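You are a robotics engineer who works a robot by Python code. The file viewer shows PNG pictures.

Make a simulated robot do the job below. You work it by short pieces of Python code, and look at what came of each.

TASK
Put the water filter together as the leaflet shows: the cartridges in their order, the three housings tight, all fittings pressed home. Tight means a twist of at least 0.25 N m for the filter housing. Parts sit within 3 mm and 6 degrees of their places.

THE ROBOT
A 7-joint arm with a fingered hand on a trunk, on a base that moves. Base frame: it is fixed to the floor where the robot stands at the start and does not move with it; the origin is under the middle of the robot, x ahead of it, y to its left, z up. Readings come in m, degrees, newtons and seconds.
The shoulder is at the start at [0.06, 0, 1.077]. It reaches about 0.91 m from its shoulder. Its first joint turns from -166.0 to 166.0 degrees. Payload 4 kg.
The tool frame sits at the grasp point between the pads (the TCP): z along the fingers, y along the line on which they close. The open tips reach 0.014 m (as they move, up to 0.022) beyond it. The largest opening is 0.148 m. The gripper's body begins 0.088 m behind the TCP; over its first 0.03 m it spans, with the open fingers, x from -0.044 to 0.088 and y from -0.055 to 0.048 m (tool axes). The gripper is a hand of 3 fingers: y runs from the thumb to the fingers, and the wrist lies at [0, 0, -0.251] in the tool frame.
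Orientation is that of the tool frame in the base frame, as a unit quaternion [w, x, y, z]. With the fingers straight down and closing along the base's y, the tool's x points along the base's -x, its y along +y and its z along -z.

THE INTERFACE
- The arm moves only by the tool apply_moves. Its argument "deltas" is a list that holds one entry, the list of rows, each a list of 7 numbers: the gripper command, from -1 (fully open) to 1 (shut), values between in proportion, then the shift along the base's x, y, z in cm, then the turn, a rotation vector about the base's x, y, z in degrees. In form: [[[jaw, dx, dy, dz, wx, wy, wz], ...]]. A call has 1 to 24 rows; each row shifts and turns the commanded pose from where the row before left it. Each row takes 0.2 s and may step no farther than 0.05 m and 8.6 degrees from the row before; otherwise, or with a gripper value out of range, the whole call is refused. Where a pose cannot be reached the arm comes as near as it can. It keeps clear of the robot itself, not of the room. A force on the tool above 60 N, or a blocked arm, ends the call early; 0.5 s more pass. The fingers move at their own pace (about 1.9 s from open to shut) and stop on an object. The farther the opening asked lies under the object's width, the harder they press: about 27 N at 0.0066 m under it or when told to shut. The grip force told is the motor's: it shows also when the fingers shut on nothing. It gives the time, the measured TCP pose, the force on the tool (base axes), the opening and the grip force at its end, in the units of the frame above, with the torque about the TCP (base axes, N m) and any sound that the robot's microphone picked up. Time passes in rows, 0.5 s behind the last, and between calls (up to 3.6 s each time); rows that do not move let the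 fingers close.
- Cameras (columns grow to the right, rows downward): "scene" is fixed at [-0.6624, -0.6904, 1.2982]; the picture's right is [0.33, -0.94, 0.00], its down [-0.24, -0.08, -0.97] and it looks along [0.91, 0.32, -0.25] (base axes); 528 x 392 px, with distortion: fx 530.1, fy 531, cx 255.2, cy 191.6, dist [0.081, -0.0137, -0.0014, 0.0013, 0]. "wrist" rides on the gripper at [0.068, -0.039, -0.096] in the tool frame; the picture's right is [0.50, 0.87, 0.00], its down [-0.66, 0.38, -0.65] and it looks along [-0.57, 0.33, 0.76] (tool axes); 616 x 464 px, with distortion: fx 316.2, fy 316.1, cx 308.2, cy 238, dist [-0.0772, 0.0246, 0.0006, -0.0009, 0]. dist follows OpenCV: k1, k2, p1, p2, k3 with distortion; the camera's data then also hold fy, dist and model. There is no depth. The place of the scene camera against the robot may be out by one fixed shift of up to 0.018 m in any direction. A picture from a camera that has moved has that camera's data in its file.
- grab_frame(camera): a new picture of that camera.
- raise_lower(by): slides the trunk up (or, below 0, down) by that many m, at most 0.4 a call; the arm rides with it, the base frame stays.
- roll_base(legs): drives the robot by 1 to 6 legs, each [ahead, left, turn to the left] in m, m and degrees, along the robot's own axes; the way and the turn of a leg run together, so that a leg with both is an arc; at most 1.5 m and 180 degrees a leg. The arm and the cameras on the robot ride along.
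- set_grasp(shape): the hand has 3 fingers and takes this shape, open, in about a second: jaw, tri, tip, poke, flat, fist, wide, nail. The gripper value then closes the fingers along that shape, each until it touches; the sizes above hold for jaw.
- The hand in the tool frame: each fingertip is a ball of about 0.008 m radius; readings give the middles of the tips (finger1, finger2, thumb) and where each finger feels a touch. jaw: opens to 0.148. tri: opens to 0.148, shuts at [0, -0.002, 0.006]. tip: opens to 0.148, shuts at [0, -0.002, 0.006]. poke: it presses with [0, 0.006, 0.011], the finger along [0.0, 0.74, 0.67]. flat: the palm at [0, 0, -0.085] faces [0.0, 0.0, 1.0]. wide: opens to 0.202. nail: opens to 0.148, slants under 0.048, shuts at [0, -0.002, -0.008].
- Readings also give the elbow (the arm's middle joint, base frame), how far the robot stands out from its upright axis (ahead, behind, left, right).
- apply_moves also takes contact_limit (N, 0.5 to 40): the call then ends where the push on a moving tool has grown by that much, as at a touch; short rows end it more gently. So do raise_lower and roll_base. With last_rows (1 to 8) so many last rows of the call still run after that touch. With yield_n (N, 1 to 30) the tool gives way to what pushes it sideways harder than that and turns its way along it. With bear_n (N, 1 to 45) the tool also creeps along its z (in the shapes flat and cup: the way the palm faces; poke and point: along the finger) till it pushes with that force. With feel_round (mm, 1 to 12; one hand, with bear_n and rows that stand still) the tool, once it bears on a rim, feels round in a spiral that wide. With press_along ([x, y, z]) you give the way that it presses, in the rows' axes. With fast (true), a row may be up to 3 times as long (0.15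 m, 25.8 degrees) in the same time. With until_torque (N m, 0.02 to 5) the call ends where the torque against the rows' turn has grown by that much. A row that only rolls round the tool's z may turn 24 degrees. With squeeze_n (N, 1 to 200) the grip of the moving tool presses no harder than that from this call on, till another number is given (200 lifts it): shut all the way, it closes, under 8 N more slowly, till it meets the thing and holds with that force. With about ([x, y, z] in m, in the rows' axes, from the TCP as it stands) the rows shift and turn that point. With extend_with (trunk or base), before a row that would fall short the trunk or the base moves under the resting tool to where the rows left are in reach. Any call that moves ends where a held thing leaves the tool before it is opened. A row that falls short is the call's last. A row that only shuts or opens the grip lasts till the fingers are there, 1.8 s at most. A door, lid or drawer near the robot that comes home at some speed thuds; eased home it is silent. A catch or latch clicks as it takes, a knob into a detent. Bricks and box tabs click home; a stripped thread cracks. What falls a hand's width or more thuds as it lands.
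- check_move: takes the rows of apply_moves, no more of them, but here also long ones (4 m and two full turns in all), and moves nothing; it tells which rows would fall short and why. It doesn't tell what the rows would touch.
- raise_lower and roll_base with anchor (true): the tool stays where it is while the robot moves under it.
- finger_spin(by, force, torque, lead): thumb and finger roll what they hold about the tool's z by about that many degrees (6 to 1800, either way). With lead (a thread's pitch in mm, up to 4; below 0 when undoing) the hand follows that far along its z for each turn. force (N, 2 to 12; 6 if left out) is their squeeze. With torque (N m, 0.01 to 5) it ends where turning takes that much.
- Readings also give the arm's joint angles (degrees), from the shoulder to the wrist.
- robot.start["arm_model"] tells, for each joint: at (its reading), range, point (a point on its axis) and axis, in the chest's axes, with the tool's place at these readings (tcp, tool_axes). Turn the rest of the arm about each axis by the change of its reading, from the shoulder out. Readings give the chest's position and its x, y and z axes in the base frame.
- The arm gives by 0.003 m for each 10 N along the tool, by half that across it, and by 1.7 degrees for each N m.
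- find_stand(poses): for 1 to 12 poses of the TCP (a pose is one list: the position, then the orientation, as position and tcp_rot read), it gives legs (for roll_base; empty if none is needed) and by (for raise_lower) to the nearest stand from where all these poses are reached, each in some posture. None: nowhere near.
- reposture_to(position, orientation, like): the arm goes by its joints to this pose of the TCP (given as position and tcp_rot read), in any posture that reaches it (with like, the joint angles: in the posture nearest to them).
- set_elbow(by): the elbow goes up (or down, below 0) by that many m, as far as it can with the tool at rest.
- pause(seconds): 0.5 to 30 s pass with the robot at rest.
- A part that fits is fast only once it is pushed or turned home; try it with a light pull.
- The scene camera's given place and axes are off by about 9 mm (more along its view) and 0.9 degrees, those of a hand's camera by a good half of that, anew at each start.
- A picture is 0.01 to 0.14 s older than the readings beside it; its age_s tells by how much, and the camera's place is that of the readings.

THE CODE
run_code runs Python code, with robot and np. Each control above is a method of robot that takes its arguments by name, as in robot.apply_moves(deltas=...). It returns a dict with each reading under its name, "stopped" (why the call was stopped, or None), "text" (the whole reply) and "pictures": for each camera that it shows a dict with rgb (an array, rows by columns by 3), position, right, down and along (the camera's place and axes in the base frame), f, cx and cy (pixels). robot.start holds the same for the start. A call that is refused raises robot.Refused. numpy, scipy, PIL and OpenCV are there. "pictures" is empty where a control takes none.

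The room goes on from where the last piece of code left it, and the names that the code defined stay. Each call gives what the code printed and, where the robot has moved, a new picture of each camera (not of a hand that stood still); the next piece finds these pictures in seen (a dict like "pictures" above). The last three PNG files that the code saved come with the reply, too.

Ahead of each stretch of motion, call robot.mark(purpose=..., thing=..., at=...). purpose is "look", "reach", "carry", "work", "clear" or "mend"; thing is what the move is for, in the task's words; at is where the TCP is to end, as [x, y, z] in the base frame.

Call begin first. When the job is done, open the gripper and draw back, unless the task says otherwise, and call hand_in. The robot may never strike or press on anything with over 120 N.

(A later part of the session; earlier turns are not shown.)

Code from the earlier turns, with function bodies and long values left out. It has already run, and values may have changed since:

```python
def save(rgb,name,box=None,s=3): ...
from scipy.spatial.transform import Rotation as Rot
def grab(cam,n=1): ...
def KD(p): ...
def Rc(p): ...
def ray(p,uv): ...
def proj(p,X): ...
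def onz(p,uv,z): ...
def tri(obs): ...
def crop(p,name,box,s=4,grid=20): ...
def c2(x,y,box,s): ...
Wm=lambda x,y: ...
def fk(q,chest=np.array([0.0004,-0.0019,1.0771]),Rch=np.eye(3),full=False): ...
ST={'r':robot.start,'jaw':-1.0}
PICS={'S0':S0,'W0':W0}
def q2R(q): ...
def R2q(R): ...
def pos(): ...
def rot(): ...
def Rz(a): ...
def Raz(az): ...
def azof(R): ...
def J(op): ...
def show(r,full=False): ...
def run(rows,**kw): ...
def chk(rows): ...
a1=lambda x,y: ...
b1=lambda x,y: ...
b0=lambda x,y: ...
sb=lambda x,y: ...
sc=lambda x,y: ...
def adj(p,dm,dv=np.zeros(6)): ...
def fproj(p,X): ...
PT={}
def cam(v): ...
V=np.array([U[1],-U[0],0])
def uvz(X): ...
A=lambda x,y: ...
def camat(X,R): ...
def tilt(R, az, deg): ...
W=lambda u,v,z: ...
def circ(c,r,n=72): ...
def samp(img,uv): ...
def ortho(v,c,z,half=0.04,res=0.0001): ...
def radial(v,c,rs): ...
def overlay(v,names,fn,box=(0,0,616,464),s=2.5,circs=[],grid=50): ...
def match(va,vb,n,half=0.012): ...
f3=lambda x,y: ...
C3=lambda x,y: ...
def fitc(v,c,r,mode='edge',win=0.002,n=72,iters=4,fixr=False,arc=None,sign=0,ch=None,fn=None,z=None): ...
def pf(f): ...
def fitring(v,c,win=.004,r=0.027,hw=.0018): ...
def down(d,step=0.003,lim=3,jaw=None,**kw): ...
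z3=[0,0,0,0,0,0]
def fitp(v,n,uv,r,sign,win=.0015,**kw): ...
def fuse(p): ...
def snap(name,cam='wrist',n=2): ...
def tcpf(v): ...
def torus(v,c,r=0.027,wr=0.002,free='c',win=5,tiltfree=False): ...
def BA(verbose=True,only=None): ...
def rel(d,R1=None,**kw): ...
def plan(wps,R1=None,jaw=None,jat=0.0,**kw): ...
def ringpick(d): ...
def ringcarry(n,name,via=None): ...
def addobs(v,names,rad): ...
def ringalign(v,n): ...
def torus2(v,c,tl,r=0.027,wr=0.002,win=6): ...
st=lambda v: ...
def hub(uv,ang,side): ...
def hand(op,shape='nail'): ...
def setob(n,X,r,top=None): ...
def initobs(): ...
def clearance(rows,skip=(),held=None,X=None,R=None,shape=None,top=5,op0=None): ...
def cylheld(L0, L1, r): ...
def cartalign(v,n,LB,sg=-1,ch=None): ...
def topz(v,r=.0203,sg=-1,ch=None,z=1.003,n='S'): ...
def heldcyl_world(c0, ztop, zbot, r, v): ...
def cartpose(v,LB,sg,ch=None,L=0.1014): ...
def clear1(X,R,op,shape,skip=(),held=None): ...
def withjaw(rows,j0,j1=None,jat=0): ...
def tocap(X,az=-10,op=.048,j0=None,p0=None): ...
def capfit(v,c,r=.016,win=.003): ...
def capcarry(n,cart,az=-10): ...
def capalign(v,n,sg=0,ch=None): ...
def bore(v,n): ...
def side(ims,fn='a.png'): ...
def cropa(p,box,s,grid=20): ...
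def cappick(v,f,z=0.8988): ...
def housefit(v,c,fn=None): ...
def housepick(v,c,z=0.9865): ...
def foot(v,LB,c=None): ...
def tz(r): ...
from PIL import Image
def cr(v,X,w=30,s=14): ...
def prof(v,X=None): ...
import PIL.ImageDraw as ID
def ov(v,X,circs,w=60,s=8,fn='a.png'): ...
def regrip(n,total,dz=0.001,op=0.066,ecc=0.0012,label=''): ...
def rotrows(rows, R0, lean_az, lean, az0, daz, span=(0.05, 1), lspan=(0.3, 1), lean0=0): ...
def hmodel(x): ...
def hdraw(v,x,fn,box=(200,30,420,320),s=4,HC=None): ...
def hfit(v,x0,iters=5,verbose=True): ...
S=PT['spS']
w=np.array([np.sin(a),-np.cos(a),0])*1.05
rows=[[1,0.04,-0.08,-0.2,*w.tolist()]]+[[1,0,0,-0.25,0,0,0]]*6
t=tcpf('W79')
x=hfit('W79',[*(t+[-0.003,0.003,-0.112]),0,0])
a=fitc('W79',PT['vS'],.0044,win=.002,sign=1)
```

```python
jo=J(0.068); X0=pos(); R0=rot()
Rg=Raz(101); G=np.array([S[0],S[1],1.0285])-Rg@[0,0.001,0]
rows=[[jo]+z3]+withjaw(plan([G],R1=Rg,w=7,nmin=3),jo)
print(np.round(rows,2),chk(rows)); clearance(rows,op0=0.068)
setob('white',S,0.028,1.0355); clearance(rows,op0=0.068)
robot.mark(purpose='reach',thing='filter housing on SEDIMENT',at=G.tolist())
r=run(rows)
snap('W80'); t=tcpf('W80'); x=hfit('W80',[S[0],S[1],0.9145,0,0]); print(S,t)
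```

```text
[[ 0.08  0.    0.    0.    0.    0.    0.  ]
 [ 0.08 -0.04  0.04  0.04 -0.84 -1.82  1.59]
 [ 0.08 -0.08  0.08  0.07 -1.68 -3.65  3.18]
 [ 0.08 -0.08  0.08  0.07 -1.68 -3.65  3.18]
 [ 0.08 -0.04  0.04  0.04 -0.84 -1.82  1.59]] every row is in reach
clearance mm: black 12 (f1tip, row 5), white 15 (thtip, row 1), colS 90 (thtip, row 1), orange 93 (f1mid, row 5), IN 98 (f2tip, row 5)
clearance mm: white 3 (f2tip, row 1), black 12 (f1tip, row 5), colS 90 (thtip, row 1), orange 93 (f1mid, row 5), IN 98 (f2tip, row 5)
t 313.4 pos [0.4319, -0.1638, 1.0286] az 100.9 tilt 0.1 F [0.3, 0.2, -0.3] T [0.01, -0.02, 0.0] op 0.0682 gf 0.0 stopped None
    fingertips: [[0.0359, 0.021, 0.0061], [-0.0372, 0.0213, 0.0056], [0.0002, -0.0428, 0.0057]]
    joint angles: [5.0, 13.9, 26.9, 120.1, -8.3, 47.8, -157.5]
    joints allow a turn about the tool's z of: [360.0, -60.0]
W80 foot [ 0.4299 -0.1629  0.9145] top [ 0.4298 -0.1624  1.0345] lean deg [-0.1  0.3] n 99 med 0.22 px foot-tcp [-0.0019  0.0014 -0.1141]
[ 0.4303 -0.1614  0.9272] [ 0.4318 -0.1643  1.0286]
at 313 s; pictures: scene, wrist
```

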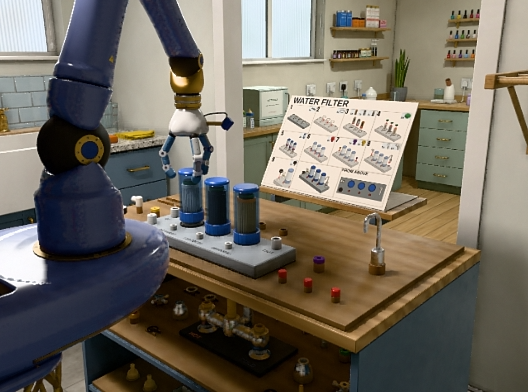

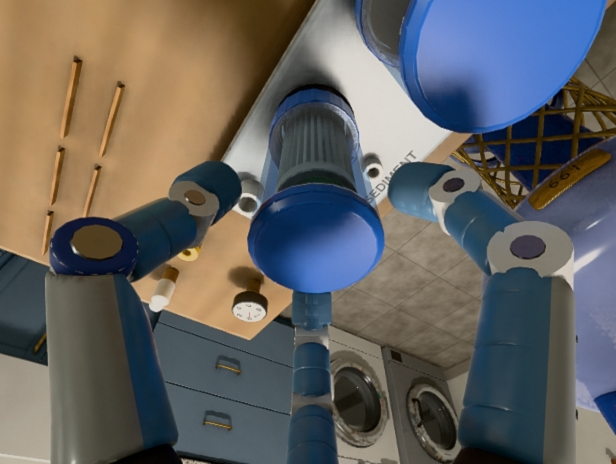

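```python
robot.mark(purpose='work',thing='filter housing on SEDIMENT',at=[S[0],S[1],1.025])
r=run([[jo,-0.06,0.1,0,0,0,0],[1]+z3],squeeze_n=20)
snap('W81'); t=tcpf('W81'); x=hfit('W81',[S[0],S[1],0.9145,0,0]); print(S,t)
```

```text
t 314.9 pos [0.4306, -0.16, 1.0273] az 100.9 tilt 0.1 F [0.3, 0.2, 1.1] T [-0.03, -0.02, 0.02] op 0.0529 gf 20.3 stopped None
    fingertips: [[0.0286, 0.0167, 0.0043], [-0.028, 0.0156, 0.0045], [0.0002, -0.0339, 0.0049]]
    touch: [[0.0242, 0.0138, 0.0051], [-0.0232, 0.014, 0.0049], [0.0008, -0.0284, 0.0052]]
    joint angles: [4.8, 13.7, 27.0, 120.4, -8.2, 47.7, -157.3]
    joints allow a turn about the tool's z of: [360.0, -70.0]
W81 foot [ 0.4303 -0.1615  0.9138] top [ 0.4299 -0.161   1.0338] lean deg [-0.2  0.2] n 99 med 0.30 px foot-tcp [-0.     -0.0007 -0.1139]
[ 0.4303 -0.1614  0.9272] [ 0.4303 -0.1609  1.0277]
at 315 s; pictures: scene, wrist
```

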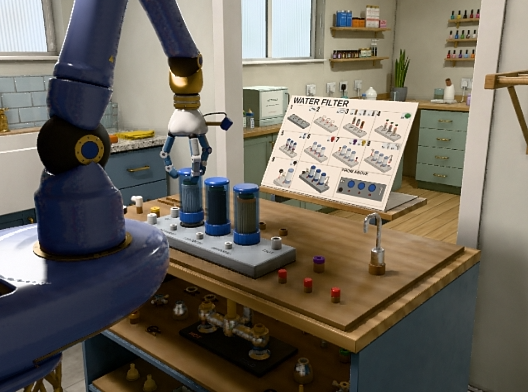

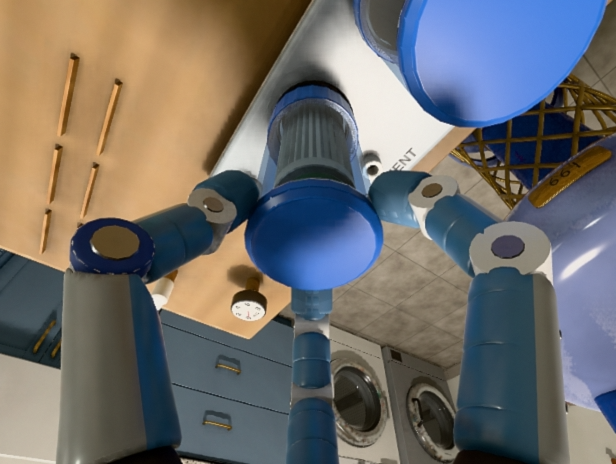

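```python
angs=[6,9,12,15]+[17.4]*18+[14,10]; print(sum(angs))
rows=[[1,0,0,0,0,0,-a] for a in angs]; print(chk(rows))
r=run(rows,bear_n=4,until_torque=0.2,about=[-0.0003,-0.0006,0]); print(tz(r))
snap('W82'); t=tcpf('W82'); x=hfit('W82',[S[0],S[1],0.911,0,0]); print(S,t)
rows,ab=regrip('spS',378,op=0.065,dz=0.0025,ecc=0.0005)
print(chk(rows)); clearance(rows,skip=('white',),op0=0.065)
```

```text
379.2
every row is in reach
t 320.2 pos [0.4321, -0.1611, 1.025] az 81.6 tilt 0.3 F [1.2, 2.9, 3.8] T [-0.04, 0.04, 0.06] op 0.0522 gf 20.0 stopped None
    fingertips: [[0.0286, 0.0159, 0.0055], [-0.0275, 0.0151, 0.0051], [0.0001, -0.0329, 0.0054]]
    touch: [[0.0242, 0.0139, 0.0049], [-0.0233, 0.0127, 0.0055], [0.0007, -0.0278, 0.005]]
    joint angles: [-81.9, 37.8, -79.9, 120.7, 44.3, 60.2, 173.8]
    joints allow a turn about the tool's z of: [20.0, -360.0]
0.06473061514811415
W82 foot [ 0.4313 -0.162   0.9108] top [ 0.4314 -0.1615  1.0308] lean deg [0.  0.2] n 97 med 0.31 px foot-tcp [-0.0005 -0.0008 -0.1137]
[ 0.4303 -0.1614  0.9272] [ 0.4318 -0.1612  1.0245]
every row is in reach
clearance mm: black 5 (f2tip, row 9), orange 87 (f2mid, row 9), IN 91 (f2tip, row 1), colS 96 (f1tip, row 1), GP 99 (f1tip, row 14)
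at 320 s; pictures: scene, wrist
```

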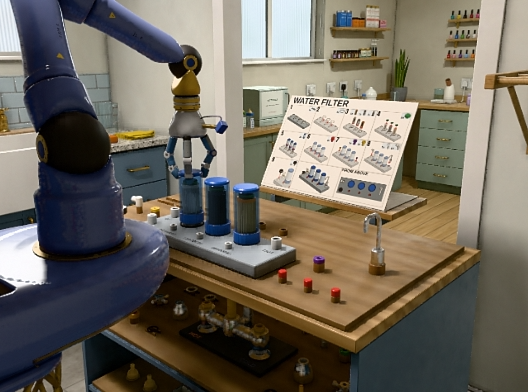

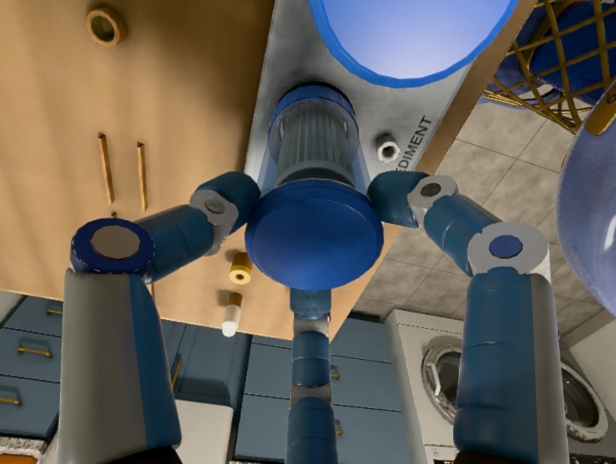

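```python
robot.mark(purpose='reach',thing='filter housing on SEDIMENT',at=[S[0],S[1],1.0255])
rows,ab=regrip('spS',378+6,op=0.065,dz=0.0035,ecc=0.0004)
rows[1][1]=-0.07; rows[1][2]=-0.02; rows[-1][6]=6.0; rows[-1][3]=-0.15
r=run(rows,about=ab)
robot.mark(purpose='work',thing='filter housing on SEDIMENT',at=[S[0],S[1],1.022])
r=run([[1]+z3],squeeze_n=20)
snap('W83'); t=tcpf('W83'); x=hfit('W83',[S[0],S[1],0.911,0,0]); print(S,t)
```

```text
t 325.3 pos [0.4317, -0.1613, 1.0253] az 100.1 tilt 0.2 F [-0.7, 0.5, -0.9] T [-0.01, 0.0, -0.01] op 0.0653 gf 0.1 stopped None
    fingertips: [[0.035, 0.0194, 0.0065], [-0.0345, 0.0191, 0.0054], [0.0005, -0.041, 0.006]]
    joint angles: [-26.9, 12.8, -8.2, 120.7, 2.4, 46.6, -166.3]
    joints allow a turn about the tool's z of: [360.0, -10.0]
t 326.4 pos [0.4307, -0.1612, 1.0237] az 99.9 tilt 0.1 F [2.3, -0.7, 0.4] T [-0.03, -0.03, 0.0] op 0.0499 gf 20.1 stopped None
    mean force: [0.25, -0.26, 0.1]
    fingertips: [[0.0295, 0.0166, 0.0061], [-0.0277, 0.0152, 0.0061], [-0.0008, -0.0333, 0.0065]]
    touch: [[0.0235, 0.0154, 0.0058], [-0.0244, 0.013, 0.0058], [-0.001, -0.0271, 0.0063]]
    joint angles: [-26.9, 12.8, -8.2, 120.7, 2.4, 46.6, -166.1]
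    joints allow a turn about the tool's z of: [360.0, -10.0]
W83 foot [ 0.4305 -0.162   0.9101] top [ 0.4301 -0.1614  1.0301] lean deg [-0.2  0.3] n 99 med 0.29 px foot-tcp [ 0.     -0.0001 -0.1136]
[ 0.4303 -0.1614  0.9272] [ 0.4305 -0.1618  1.0237]
at 326 s; pictures: scene, wrist
```

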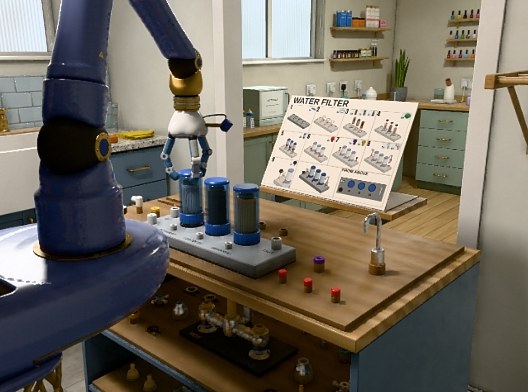

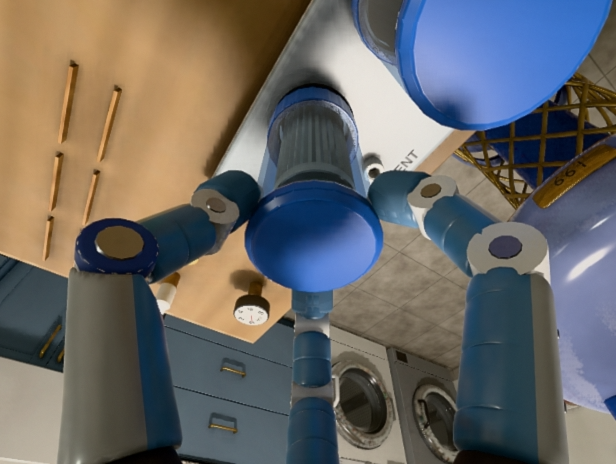

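```python
angs=[10,14]+[16.6]*20+[13,9]
r=run([[1,0,0,0,0,0,-a] for a in angs],bear_n=3,until_torque=0.2); print(tz(r))
snap('W84'); t=tcpf('W84'); x=hfit('W84',[S[0],S[1],0.908,0,0]); print(S,t)
rows,ab=regrip('spS',378+6,op=0.065,dz=0.005,ecc=0.0003)
rows[1][1]=-0.03; rows[1][2]=0.03; rows[-1][6]=6.0; rows[-1][3]=-0.3
print(chk(rows)); clearance(rows,skip=('white',),op0=0.065)
```

```text
t 331.7 pos [0.431, -0.1622, 1.021] az 81.7 tilt 0.6 F [0.7, -3.9, 0.2] T [-0.05, -0.04, -0.01] op 0.0501 gf 20.3 stopped None
    fingertips: [[0.0283, 0.017, 0.0044], [-0.0279, 0.0156, 0.0049], [-0.0008, -0.0333, 0.0065]]
    touch: [[0.0225, 0.0141, 0.0049], [-0.0237, 0.0134, 0.005], [-0.0013, -0.0283, 0.007]]
    joint angles: [-82.1, 38.3, -79.7, 121.0, 44.4, 59.6, 173.8]
    joints allow a turn about the tool's z of: [20.0, -360.0]
-0.012018492858368939
W84 foot [ 0.4307 -0.1621  0.9073] top [ 0.4307 -0.1612  1.0273] lean deg [-0.   0.4] n 95 med 0.29 px foot-tcp [ 0.0002  0.0003 -0.1133]
[ 0.4303 -0.1614  0.9272] [ 0.4305 -0.1624  1.0206]
every row is in reach
clearance mm: black 4 (f1tip, row 4), orange 86 (f1mid, row 4), IN 87 (f2tip, row 1), colS 92 (f2tip, row 1), GP 95 (f2tip, row 19)
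at 332 s; pictures: scene, wrist
```

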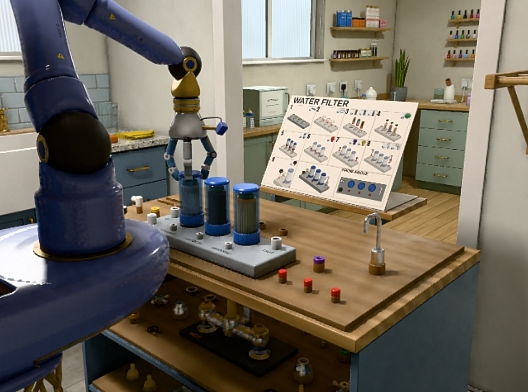

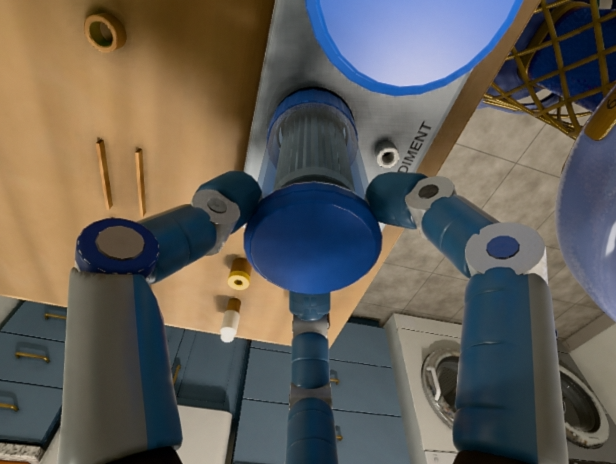

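```python
rows[1][1]=0.0; rows[1][2]=0.01; rows[1][4]=0; rows[1][5]=0
robot.mark(purpose='reach',thing='filter housing on SEDIMENT',at=[S[0],S[1],1.022])
r=run(rows,about=ab)
robot.mark(purpose='work',thing='filter housing on SEDIMENT',at=[S[0],S[1],1.018])
r=run([[1]+z3],squeeze_n=20)
snap('W85'); t=tcpf('W85'); x=hfit('W85',[S[0],S[1],0.908,0,0]); print(S,t)
ab=(x[:3]-t)*[1,1,0]
if np.linalg.norm(ab)<0.002 and np.hypot(*r['wrist_force'][:2])<4:
    angs=[8]+[13]*17+[11,9,7,6,6,6]
    r=run([[1,0,0,0,0,0,-a] for a in angs],bear_n=3,until_torque=0.25,about=ab.tolist()); print(tz(r))
    if not r['stopped']:
        r=run([[1,0,0,0,0,0,-6]]*17,bear_n=3,until_torque=0.3,about=(Rz(-274)@ab).tolist()); print(tz(r))
```

```text
t 336.8 pos [0.4301, -0.1608, 1.0227] az 99.9 tilt 0.3 F [-0.9, -0.3, -0.3] T [-0.03, 0.02, 0.02] op 0.0647 gf 0.0 stopped None
    fingertips: [[0.0352, 0.0201, 0.0061], [-0.0344, 0.0198, 0.0061], [0.0001, -0.0406, 0.0059]]
    joint angles: [-26.8, 13.0, -7.9, 120.9, 2.0, 46.1, -165.8]
    joints allow a turn about the tool's z of: [360.0, -10.0]
t 337.9 pos [0.4312, -0.1607, 1.0211] az 99.8 tilt 0.4 F [0.7, -0.7, -0.4] T [0.04, 0.01, -0.02] op 0.0501 gf 20.4 stopped None
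    mean force: [0.28, -0.26, -0.19]
    fingertips: [[0.0295, 0.0162, 0.0065], [-0.0273, 0.0161, 0.0057], [0.0005, -0.0326, 0.0067]]
    touch: [[0.0257, 0.0137, 0.0062], [-0.0235, 0.0132, 0.0057], [0.0003, -0.0268, 0.0057]]
    joint angles: [-26.8, 13.1, -8.0, 120.9, 2.1, 46.0, -165.6]
    joints allow a turn about the tool's z of: [360.0, -10.0]
W85 foot [ 0.43   -0.1617  0.9073] top [ 0.4295 -0.1611  1.0273] lean deg [-0.2  0.3] n 98 med 0.27 px foot-tcp [-0.0003 -0.0005 -0.1141]
[ 0.4303 -0.1614  0.9272] [ 0.4303 -0.1611  1.0214]
t 343.2 pos [0.429, -0.1625, 1.0186] az -174.5 tilt 0.5 F [1.3, -2.2, 4.9] T [0.0, -0.04, 0.05] op 0.0499 gf 20.0 stopped None
    fingertips: [[0.0289, 0.0178, 0.0051], [-0.0274, 0.0162, 0.0041], [0.0003, -0.0317, 0.0064]]
    touch: [[0.025, 0.0143, 0.0045], [-0.0228, 0.013, 0.0059], [0.0004, -0.0283, 0.0061]]
    joint angles: [-61.1, 18.2, -47.8, 121.6, 18.9, 47.1, 92.7]
    joints allow a turn about the tool's z of: [120.0, -280.0]
0.054366666505320155
t 346.4 pos [0.4304, -0.159, 1.0182] az 113.5 tilt 0.7 F [-2.6, 0.5, 2.0] T [-0.07, -0.03, 0.25] op 0.0498 gf 19.4 stopped stopped in row 14: the torque grew by the amount asked; the commanded pose is now the measured one
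    fingertips: [[0.0305, 0.0155, 0.006], [-0.026, 0.0152, 0.0054], [0.0003, -0.0317, 0.0064]]
    touch: [[0.0263, 0.0133, 0.006], [-0.0234, 0.0135, 0.0044], [-0.0006, -0.0276, 0.0069]]
    joint angles: [-73.8, 25.1, -63.8, 121.4, 29.0, 50.3, 155.9]
    joints allow a turn about the tool's z of: [50.0, -360.0]
    stopped in row 14: the torque grew by the amount asked; the commanded pose is now the measured one
0.25629497907110066
at 346 s; pictures: scene, wrist
```

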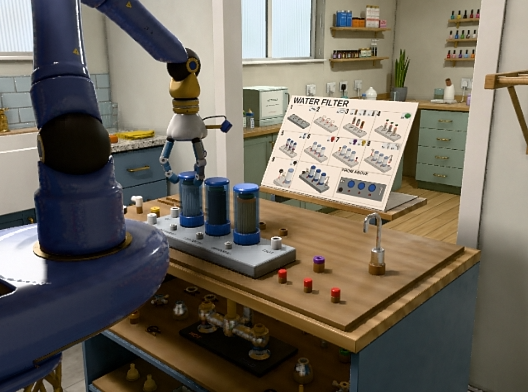

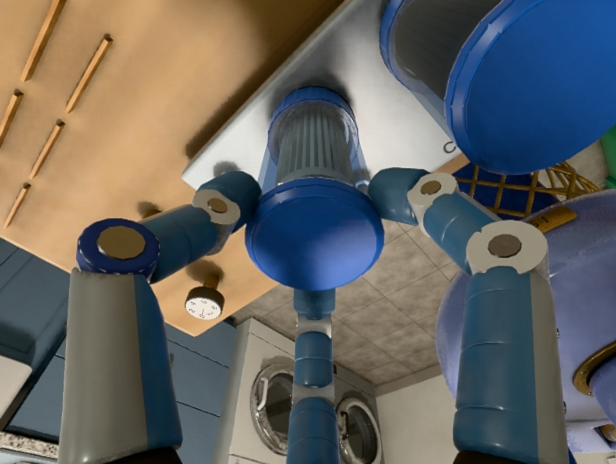

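```python
r=run([[1,0,0,0,0,0,-1.5]]*10,until_torque=0.16); print(tz(r))
snap('W86'); t=tcpf('W86'); x=hfit('W86',[S[0],S[1],0.905,0,0]); snap('S71','scene',6)
cr('S71',[0.3938,-0.2438,0.95],70,8).save('a.png')
setob('white',S,0.029,1.026)
```

```text
t 347.5 pos [0.4303, -0.1588, 1.0183] az 112.5 tilt 0.5 F [0.0, -0.3, 0.5] T [-0.09, -0.02, 0.44] op 0.0498 gf 20.0 stopped stopped in row 3: the torque grew by the amount asked; the commanded pose is now the measured one
    fingertips: [[0.0299, 0.0159, 0.0051], [-0.026, 0.0152, 0.0054], [0.0, -0.0329, 0.0058]]
    touch: [[0.026, 0.0125, 0.0064], [-0.0217, 0.0128, 0.0052], [-0.0002, -0.0284, 0.0064]]
    joint angles: [-74.0, 25.2, -64.1, 121.4, 29.2, 50.5, 156.8]
    joints allow a turn about the tool's z of: [50.0, -360.0]
    stopped in row 3: the torque grew by the amount asked; the commanded pose is now the measured one
0.4400121778524416
W86 foot [ 0.4295 -0.1603  0.904 ] top [ 0.4293 -0.1601  1.024 ] lean deg [-0.1  0.1] n 101 med 0.21 px foot-tcp [-0.0001 -0.0013 -0.1138]
at 347 s; pictures: scene, wrist, a.png
```

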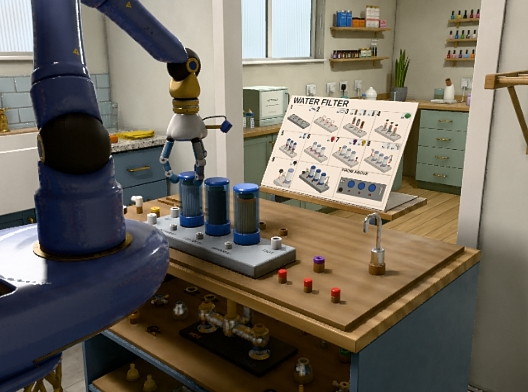

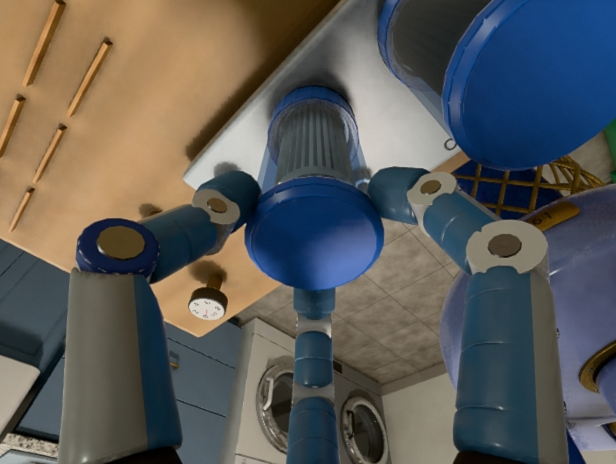

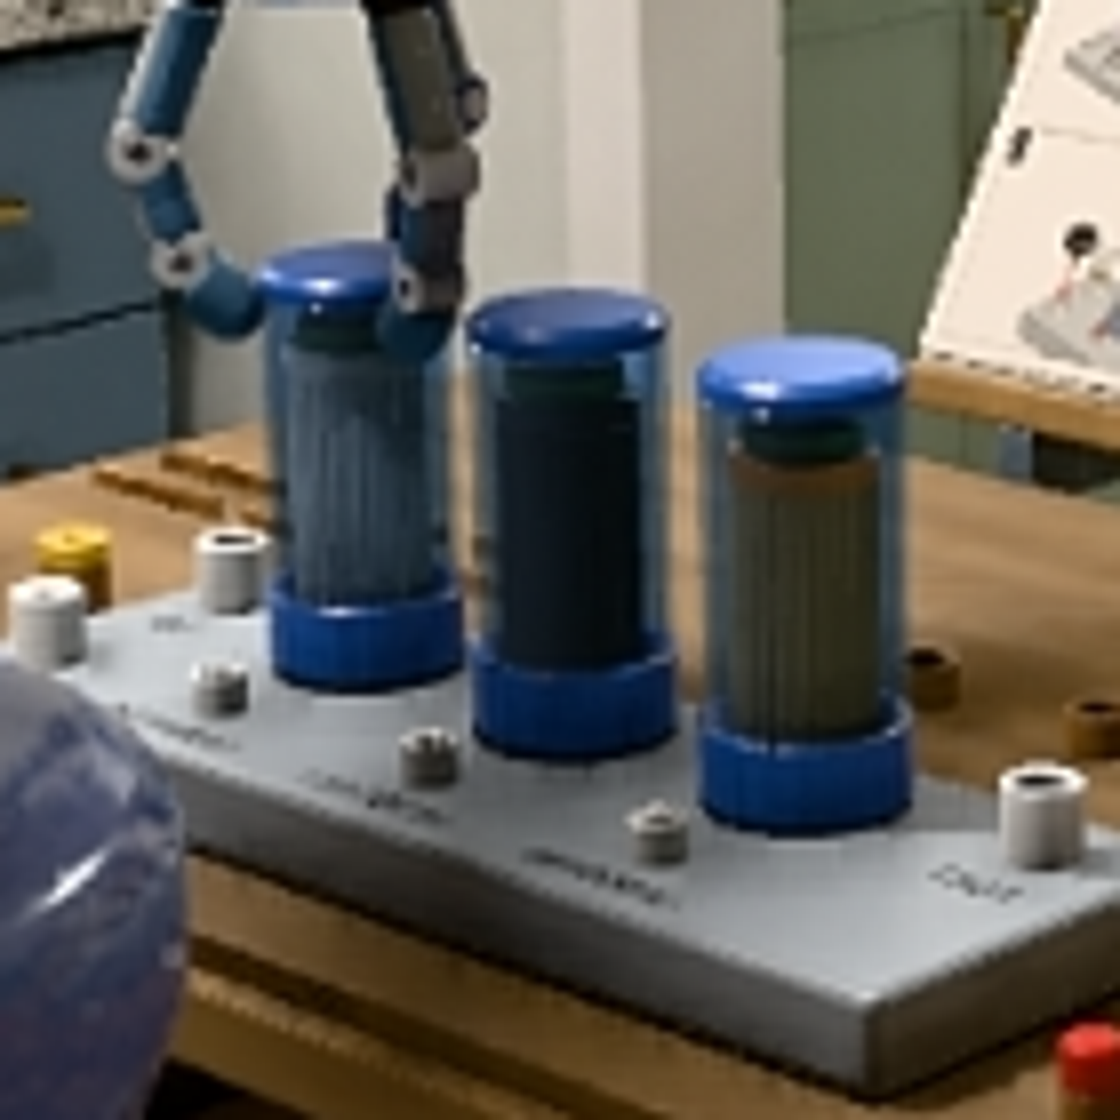

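```python
ims=[]
for v in ('S66','S67','S69','S70','S71'):
    P=PICS[v]; X=P['tcp']; R=P['Rt']; c=X+R@[0,0,-0.09]; w=45; s=6
    p=cam(v); uv=fproj(p,c); x0,y0=int(uv[0]),int(uv[1]); im=cr(v,c,w,s); d=ID.Draw(im)
    for z,r_ in ((-.088,.048),(-.136,.03)):
        for u in fproj(p,np.array([X+R@[r_*np.cos(a),r_*np.sin(a),z] for a in np.linspace(0,6.283,60)])):
            a,b=(u[0]-(x0-w)+.5)*s,(u[1]-(y0-w)+.5)*s; d.ellipse((a-1,b-1,a+1,b+1),fill='red')
    rt=R.T@p['right']; d.text((5,5),'%s right=tool angle %.0f'%(v,np.degrees(np.arctan2(rt[1],rt[0]))),fill='red')
    ims.append(im)
im=Image.new('RGB',(540*3,1080))
for i,a in enumerate(ims): im.paste(a,(540*(i%3),540*(i//3)))
im.save('a.png')
```

```text
at 347 s; pictures: a.png
```

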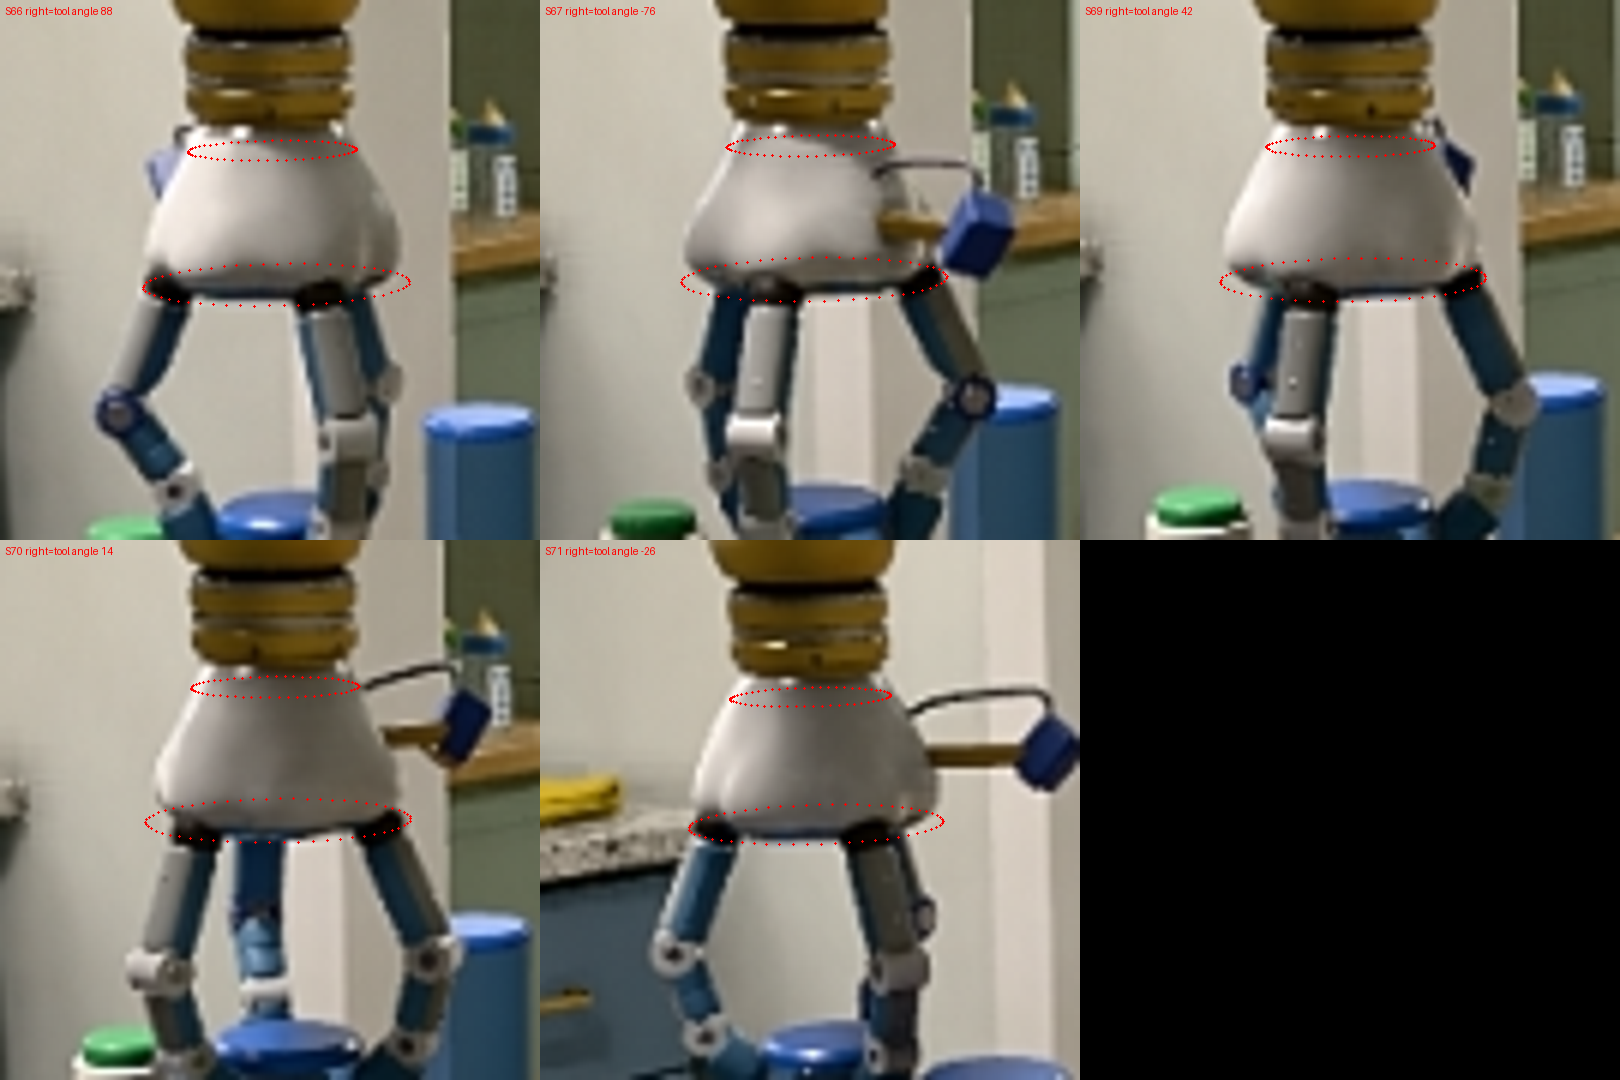

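```python
_hand0=hand
def hand(op,shape='jaw'):
    S,L=_hand0(op,shape)
    ex=[[.042*np.cos(a),.042*np.sin(a),z,.006] for z in (-.094,-.106) for a in np.radians(np.arange(0,360,10))]+[[.03*np.cos(a),.03*np.sin(a),-.122,.01] for a in np.radians(np.arange(0,360,20))]
    return np.r_[S,ex],L+['palm']*len(ex)
AV=-23.7
def cl(X,R,op,skip=(),top=4,held=None):
    o=sorted(clear1(np.array(X),R,op,'jaw',skip,held).items(),key=lambda kv:kv[1][0])[:top]; return ', '.join('%s %.0f (%s)'%(n,d*1000,l) for n,(d,l) in o)
def chkpose(X,R,via=None):
    rows=[]; Xc=pos(); Rc=rot()
    for Xn,Rn in (via or [])+[(X,R)]:
        rows.append([ST['jaw'],*((np.array(Xn)-Xc)*100).tolist(),*np.degrees(Rot.from_matrix(Rn@Rc.T).as_rotvec()).tolist()]); Xc=np.array(Xn); Rc=Rn
    return robot.check_move(deltas=[rows])['text']
for lean in (14,17,20):
    R=tilt(Raz(AV-60),AV,lean)
    for n in ('vS','vC','vM'):
        X=np.array([*PT[n][:2],0.919])-R@[0,0,.0055]
        print(lean,n,cl(X,R,0.014,(n,)),'| open',cl(X,R,0.03,(n,)))
R=tilt(Raz(AV-60),AV,17)
for n in ('r1','r2','r3'):
    X=np.array([*PT[n][:2],0.8894])-R@[0,0,.0055]; print(n,cl(X,R,0.034,(n,)))
via=[([0.43,-0.16,1.07],Raz(150)),([0.30,-0.36,1.07],Raz(230))]
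for n,z in (('r1',.8894),('r3',.8894),('vM',.919),('vC',.919),('vS',.919)):
    X=np.array([*PT[n][:2],z])-R@[0,0,.0055]; print(n,chkpose(X,R,via))
print(robot.start['arm_model'])
```

```text
14 vS plate 4 (thtip), white 5 (palm), colS 18 (f2tip), black 24 (f2prox) | open plate 2 (thtip), white 5 (palm), colS 17 (f2tip), black 20 (f2prox)
14 vC plate 4 (thtip), black 5 (palm), colC 18 (f2tip), orange 23 (f2prox) | open plate 2 (thtip), black 5 (palm), colC 16 (f2tip), orange 20 (f2prox)
14 vM plate 4 (thtip), orange 4 (palm), colM 18 (f2tip), black 23 (f1prox) | open plate 2 (thtip), orange 4 (palm), colM 16 (f2tip), black 20 (f1prox)
17 vS plate 3 (thtip), white 10 (palm), colS 18 (f2tip), black 25 (f2prox) | open plate 1 (thtip), white 10 (palm), colS 17 (f2tip), black 22 (f2prox)
17 vC plate 3 (thtip), black 10 (palm), colC 18 (f2tip), orange 25 (f2prox) | open plate 1 (thtip), black 10 (palm), colC 17 (f2tip), orange 22 (f2prox)
17 vM plate 3 (thtip), orange 10 (palm), colM 18 (f2tip), black 25 (f1prox) | open plate 1 (thtip), orange 10 (palm), colM 17 (f2tip), black 22 (f1prox)
20 vS plate 2 (thtip), white 13 (f2tip), colS 18 (f2tip), black 27 (f2prox) | open plate -0 (thtip), white 12 (f2tip), colS 17 (f2tip), black 24 (f2prox)
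20 vC plate 2 (thtip), black 13 (f2tip), colC 18 (f2tip), orange 27 (f2prox) | open plate -0 (thtip), black 11 (f2tip), colC 17 (f2tip), orange 24 (f2prox)
20 vM plate 2 (thtip), orange 13 (f2tip), colM 18 (f2tip), black 27 (f1prox) | open plate -0 (thtip), orange 11 (f2tip), colM 17 (f2tip), black 24 (f1prox)
r1 table 1 (thtip), plate 6 (f1tip), r2 18 (f2tip), OUT 44 (f1mid)
r2 table 1 (thtip), r1 18 (f1tip), r3 18 (f2tip), purple 58 (f1tip)
r3 table 1 (thtip), r2 18 (f1tip), r1 69 (f1mid), purple 81 (f1mid)
r1 every row is in reach
fingertips at the last pose, as now bent (base frame): [[0.268, -0.419, 0.893], [0.245, -0.47, 0.894], [0.214, -0.427, 0.879]]
r3 every row is in reach
fingertips at the last pose, as now bent (base frame): [[0.219, -0.529, 0.893], [0.196, -0.58, 0.894], [0.165, -0.537, 0.879]]
vM would fall short: row 3 (row 3: joint 4 at its end (1 is at the shoulder); short by 0.044 m and 13.0 degrees; the last pose is in reach with the trunk moved by -0.15 m; with extend_with the robot looks for a place from which the rows are in reach)
fingertips at the last pose, as now bent (base frame): [[0.332, -0.283, 0.922], [0.309, -0.335, 0.924], [0.278, -0.291, 0.908]]
vC would fall short: row 3 (row 3: joint 4 at its end (1 is at the shoulder); short by 0.071 m and 16.0 degrees; the last pose is in reach with the trunk moved by -0.15 m; with extend_with the robot looks for a place from which the rows are in reach)
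fingertips at the last pose, as now bent (base frame): [[0.368, -0.201, 0.922], [0.345, -0.252, 0.924], [0.314, -0.209, 0.908]]
vS would fall short: row 3 (row 3: joint 4 at its end (1 is at the shoulder); short by 0.07 m and 12.0 degrees; the last pose is in reach with the trunk moved by -0.05 m; with extend_with the robot looks for a place from which the rows are in reach)
fingertips at the last pose, as now bent (base frame): [[0.404, -0.119, 0.922], [0.382, -0.17, 0.924], [0.35, -0.127, 0.908]]
{'at': [6.42, -33.27, -57.19, 109.9, -27.45, 89.7, -148.62], 'range': [[-164.0, 164.0], [-84.0, 118.0], [-147.0, 147.0], [2.0, 147.0], [-164.0, 164.0], [-115.0, 115.0], [-172.0, 172.0]], 'point': [[0.0601, 0.0, -0.1617], [0.0601, 0.0, 0.0002], [0.0051, 0.0062, 0.0846], [-0.1103, -0.0117, 0.2925], [-0.0707, -0.109, 0.3244], [0.0437, -0.2968, 0.3232], [0.0437, -0.2968, 0.2532]], 'axis': [[-0.0001, 0.0, -1.0], [0.1118, 0.9937, 0.0], [-0.545, 0.0613, 0.8362], [0.759, 0.4599, 0.4609], [0.5206, -0.8538, -0.0053], [0.8538, 0.5206, 0.0], [0.0, 0.0, -1.0]], 'slides': [False, False, False, False, False, False, False], 'tcp': [0.0437, -0.2967, 0.0725], 'tool_axes': [[-1.0, 0.0002, 0.0], [0.0002, 1.0, 0.0], [0.0, 0.0, -1.0]]}
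at 347 s; pictures: scene, wrist
```

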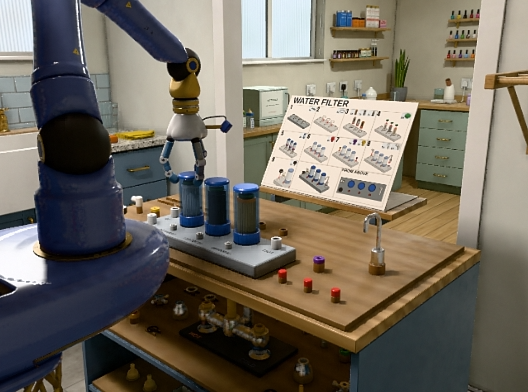

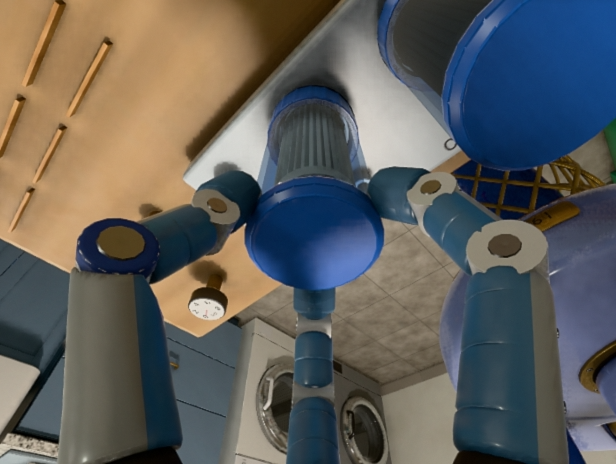

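```python
X0=pos(); jo=J(0.064)
up=[[jo]+z3,[jo,0,0,0.8,0,0,1],[jo,0,0,1.6,0,0,4],[jo,-0.2,0,1.5,0,0,8],[jo,-0.6,0,0.6,0,0,8]]
clearance(up,op0=0.064)
robot.mark(purpose='clear',thing='filter housing on SEDIMENT',at=(X0+[-0.008,0,0.045]).tolist()); r=run(up)
robot.mark(purpose='reach',thing='first red plug',at=[0.2416,-0.4383,0.93])
r=show(robot.roll_base(legs=[[-0.105,0,0]])); print(r['text'])
```

```text
clearance mm: white -0 (f1tip, row 3), black 5 (f1mid, row 1), orange 89 (f1mid, row 1), colS 89 (f1tip, row 1), GP 90 (f2tip, row 1)
t 349.8 pos [0.4228, -0.1597, 1.0634] az 132.8 tilt 0.4 F [0.2, 0.9, -0.1] T [0.01, 0.03, -0.02] op 0.063 gf 0.2 stopped None
    fingertips: [[0.0356, 0.019, 0.006], [-0.0346, 0.0197, 0.0059], [-0.0001, -0.0402, 0.0064]]
    joint angles: [-78.3, 16.0, -66.2, 119.5, 17.5, 54.9, 146.5]
    joints allow a turn about the tool's z of: [70.0, -330.0]
t 351.3 pos [0.3277, -0.1187, 1.0638] az 132.5 tilt 0.5 F [-0.2, 0.3, 0.5] T [0.01, 0.01, -0.01] op 0.063 gf 0.0 stopped None
    fingertips: [[0.0356, 0.019, 0.006], [-0.0346, 0.0197, 0.0059], [-0.0001, -0.0402, 0.0064]]
    joint angles: [-78.2, 16.1, -66.2, 119.4, 17.6, 55.1, 146.6]
time: 351.3
position: [0.3277, -0.1187, 1.0638]
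tcp_rot: [0.002, 0.78, -0.626, 0.004]
wrist_force: [-0.2, 0.3, 0.5]
ft_torque: [0.01, 0.01, -0.01]
opening: 0.063
grasp_force: 0.0
shape: jaw
fingertips: [[0.0356, 0.019, 0.006], [-0.0346, 0.0197, 0.0059], [-0.0001, -0.0402, 0.0064]]
joint angles: [-78.2, 16.1, -66.2, 119.4, 17.6, 55.1, 146.6]
elbow: [0.0567, -0.0263, 1.4676]
trunk travel left (down, up): [-0.586, 0.004]
robot x, y, heading: [-0.0899, -0.0684, -23.6]
stands out: [0.502, 0.353, 0.343, 0.261]
chest position: [-0.0876, -0.0701, 1.1505]
chest axes: [[0.9169, -0.3991, -0.0003], [0.3991, 0.9169, -0.0001], [0.0003, 0.0, 1.0]]
at 351 s; pictures: scene, wrist
```

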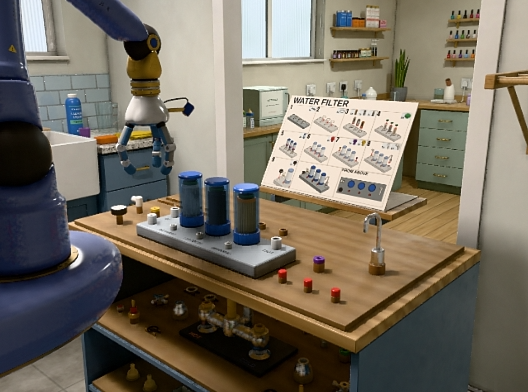

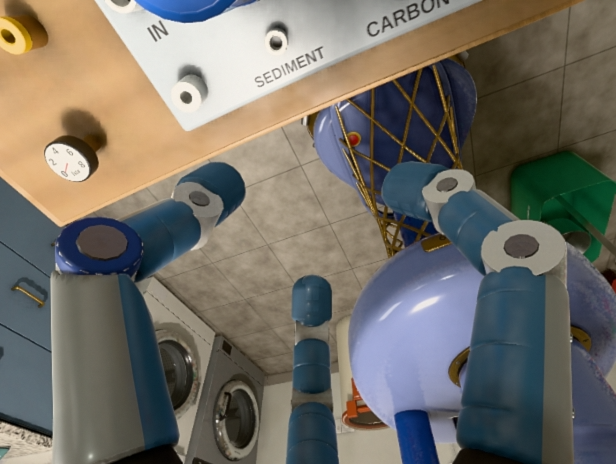

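```python
snap('W87'); snap('S72','scene',6)
def ref(v,names):
    out=[]
    for n in names:
        rr=.0075 if n in('IN','OUT') else .0044
        a=fitc(v,PT[n],rr,win=.003,sign=1)
        if a is not None: print(v,n,pf(a),'off mm',np.round((a['c']-PT[n])*1000,1)); out.append(a)
    return out
ref('W87',['vS','GP'])
LEAN=16; RP=tilt(Raz(AV-60),AV,LEAN)
X0=pos(); a0=azof(rot())
G=np.array([0.2419,-0.4385,0.8900])-RP@[0,0,.0055]; Hv=G+[0,0,0.028]-V*0.004
jp=J(0.030)
rows=plan([W(-0.10,0.345,1.05),W(-0.27,0.365,0.99),Hv],v=0.035,rad=0.05,nmin=20)
rows=withjaw(rotrows(rows,rot(),AV,LEAN,a0,(AV-60+360)-a0,span=(0,1),lspan=(0,0.8)),jp)
print(len(rows),np.linalg.norm(np.array(rows)[:,4:],axis=1).max(),chk(rows)); clearance(rows)
via=[(W(-0.10,0.345,1.05),Raz(200)),(Hv,RP)]
for n,z in (('r3',.8894),('vM',.919),('vC',.919),('vS',.919)):
    X=np.array([*PT[n][:2],z])-RP@[0,0,.0055]; print(n,chkpose(X,RP,via).split('\n')[0])
```

```text
W87 vS c [ 0.3792 -0.1388  0.9126] r 4.39 n 72 rms 0.14 uv [275.4  42.6] off mm [ 0.5 -0.2  0. ]
W87 GP c [ 0.4062 -0.0687  0.9227] r 4.35 n 72 rms 0.13 uv [185.7  97.1] off mm [ 0.9 -0.4  0. ]
20 7.976876974140207 every row is in reach
clearance mm: r1 15 (thtip, row 20), plate 22 (f1tip, row 20), table 31 (thtip, row 20), r2 33 (f2tip, row 20), orange 40 (f1mid, row 11)
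r3 every row is in reach
vM every row is in reach
vC every row is in reach
vS every row is in reach
at 351 s; pictures: scene, wrist
```

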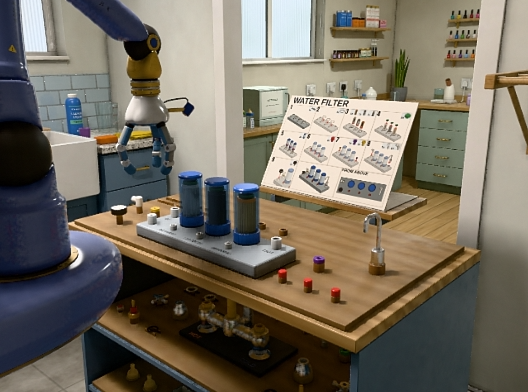

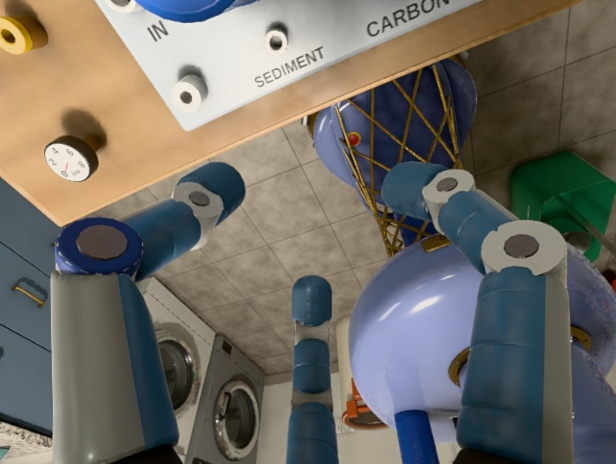

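```python
r=run(rows)
snap('W88',n=4)
cr('W88',[0.2419,-0.4385,0.885],60,9).save('a.png')
```

```text
t 355.8 pos [0.2369, -0.4378, 0.9238] az -84.7 tilt 15.9 F [-0.4, -0.4, -0.1] T [0.0, 0.0, -0.05] op 0.0311 gf 0.1 stopped None
    fingertips: [[0.0206, 0.0116, 0.0065], [-0.0202, 0.0101, 0.0056], [0.0, -0.0224, 0.0056]]
    joint angles: [14.1, 29.9, -22.4, 123.1, 53.9, 24.2, -81.2]
    joints allow a turn about the tool's z of: [270.0, -200.0]
at 356 s; pictures: scene, wrist, a.png
```

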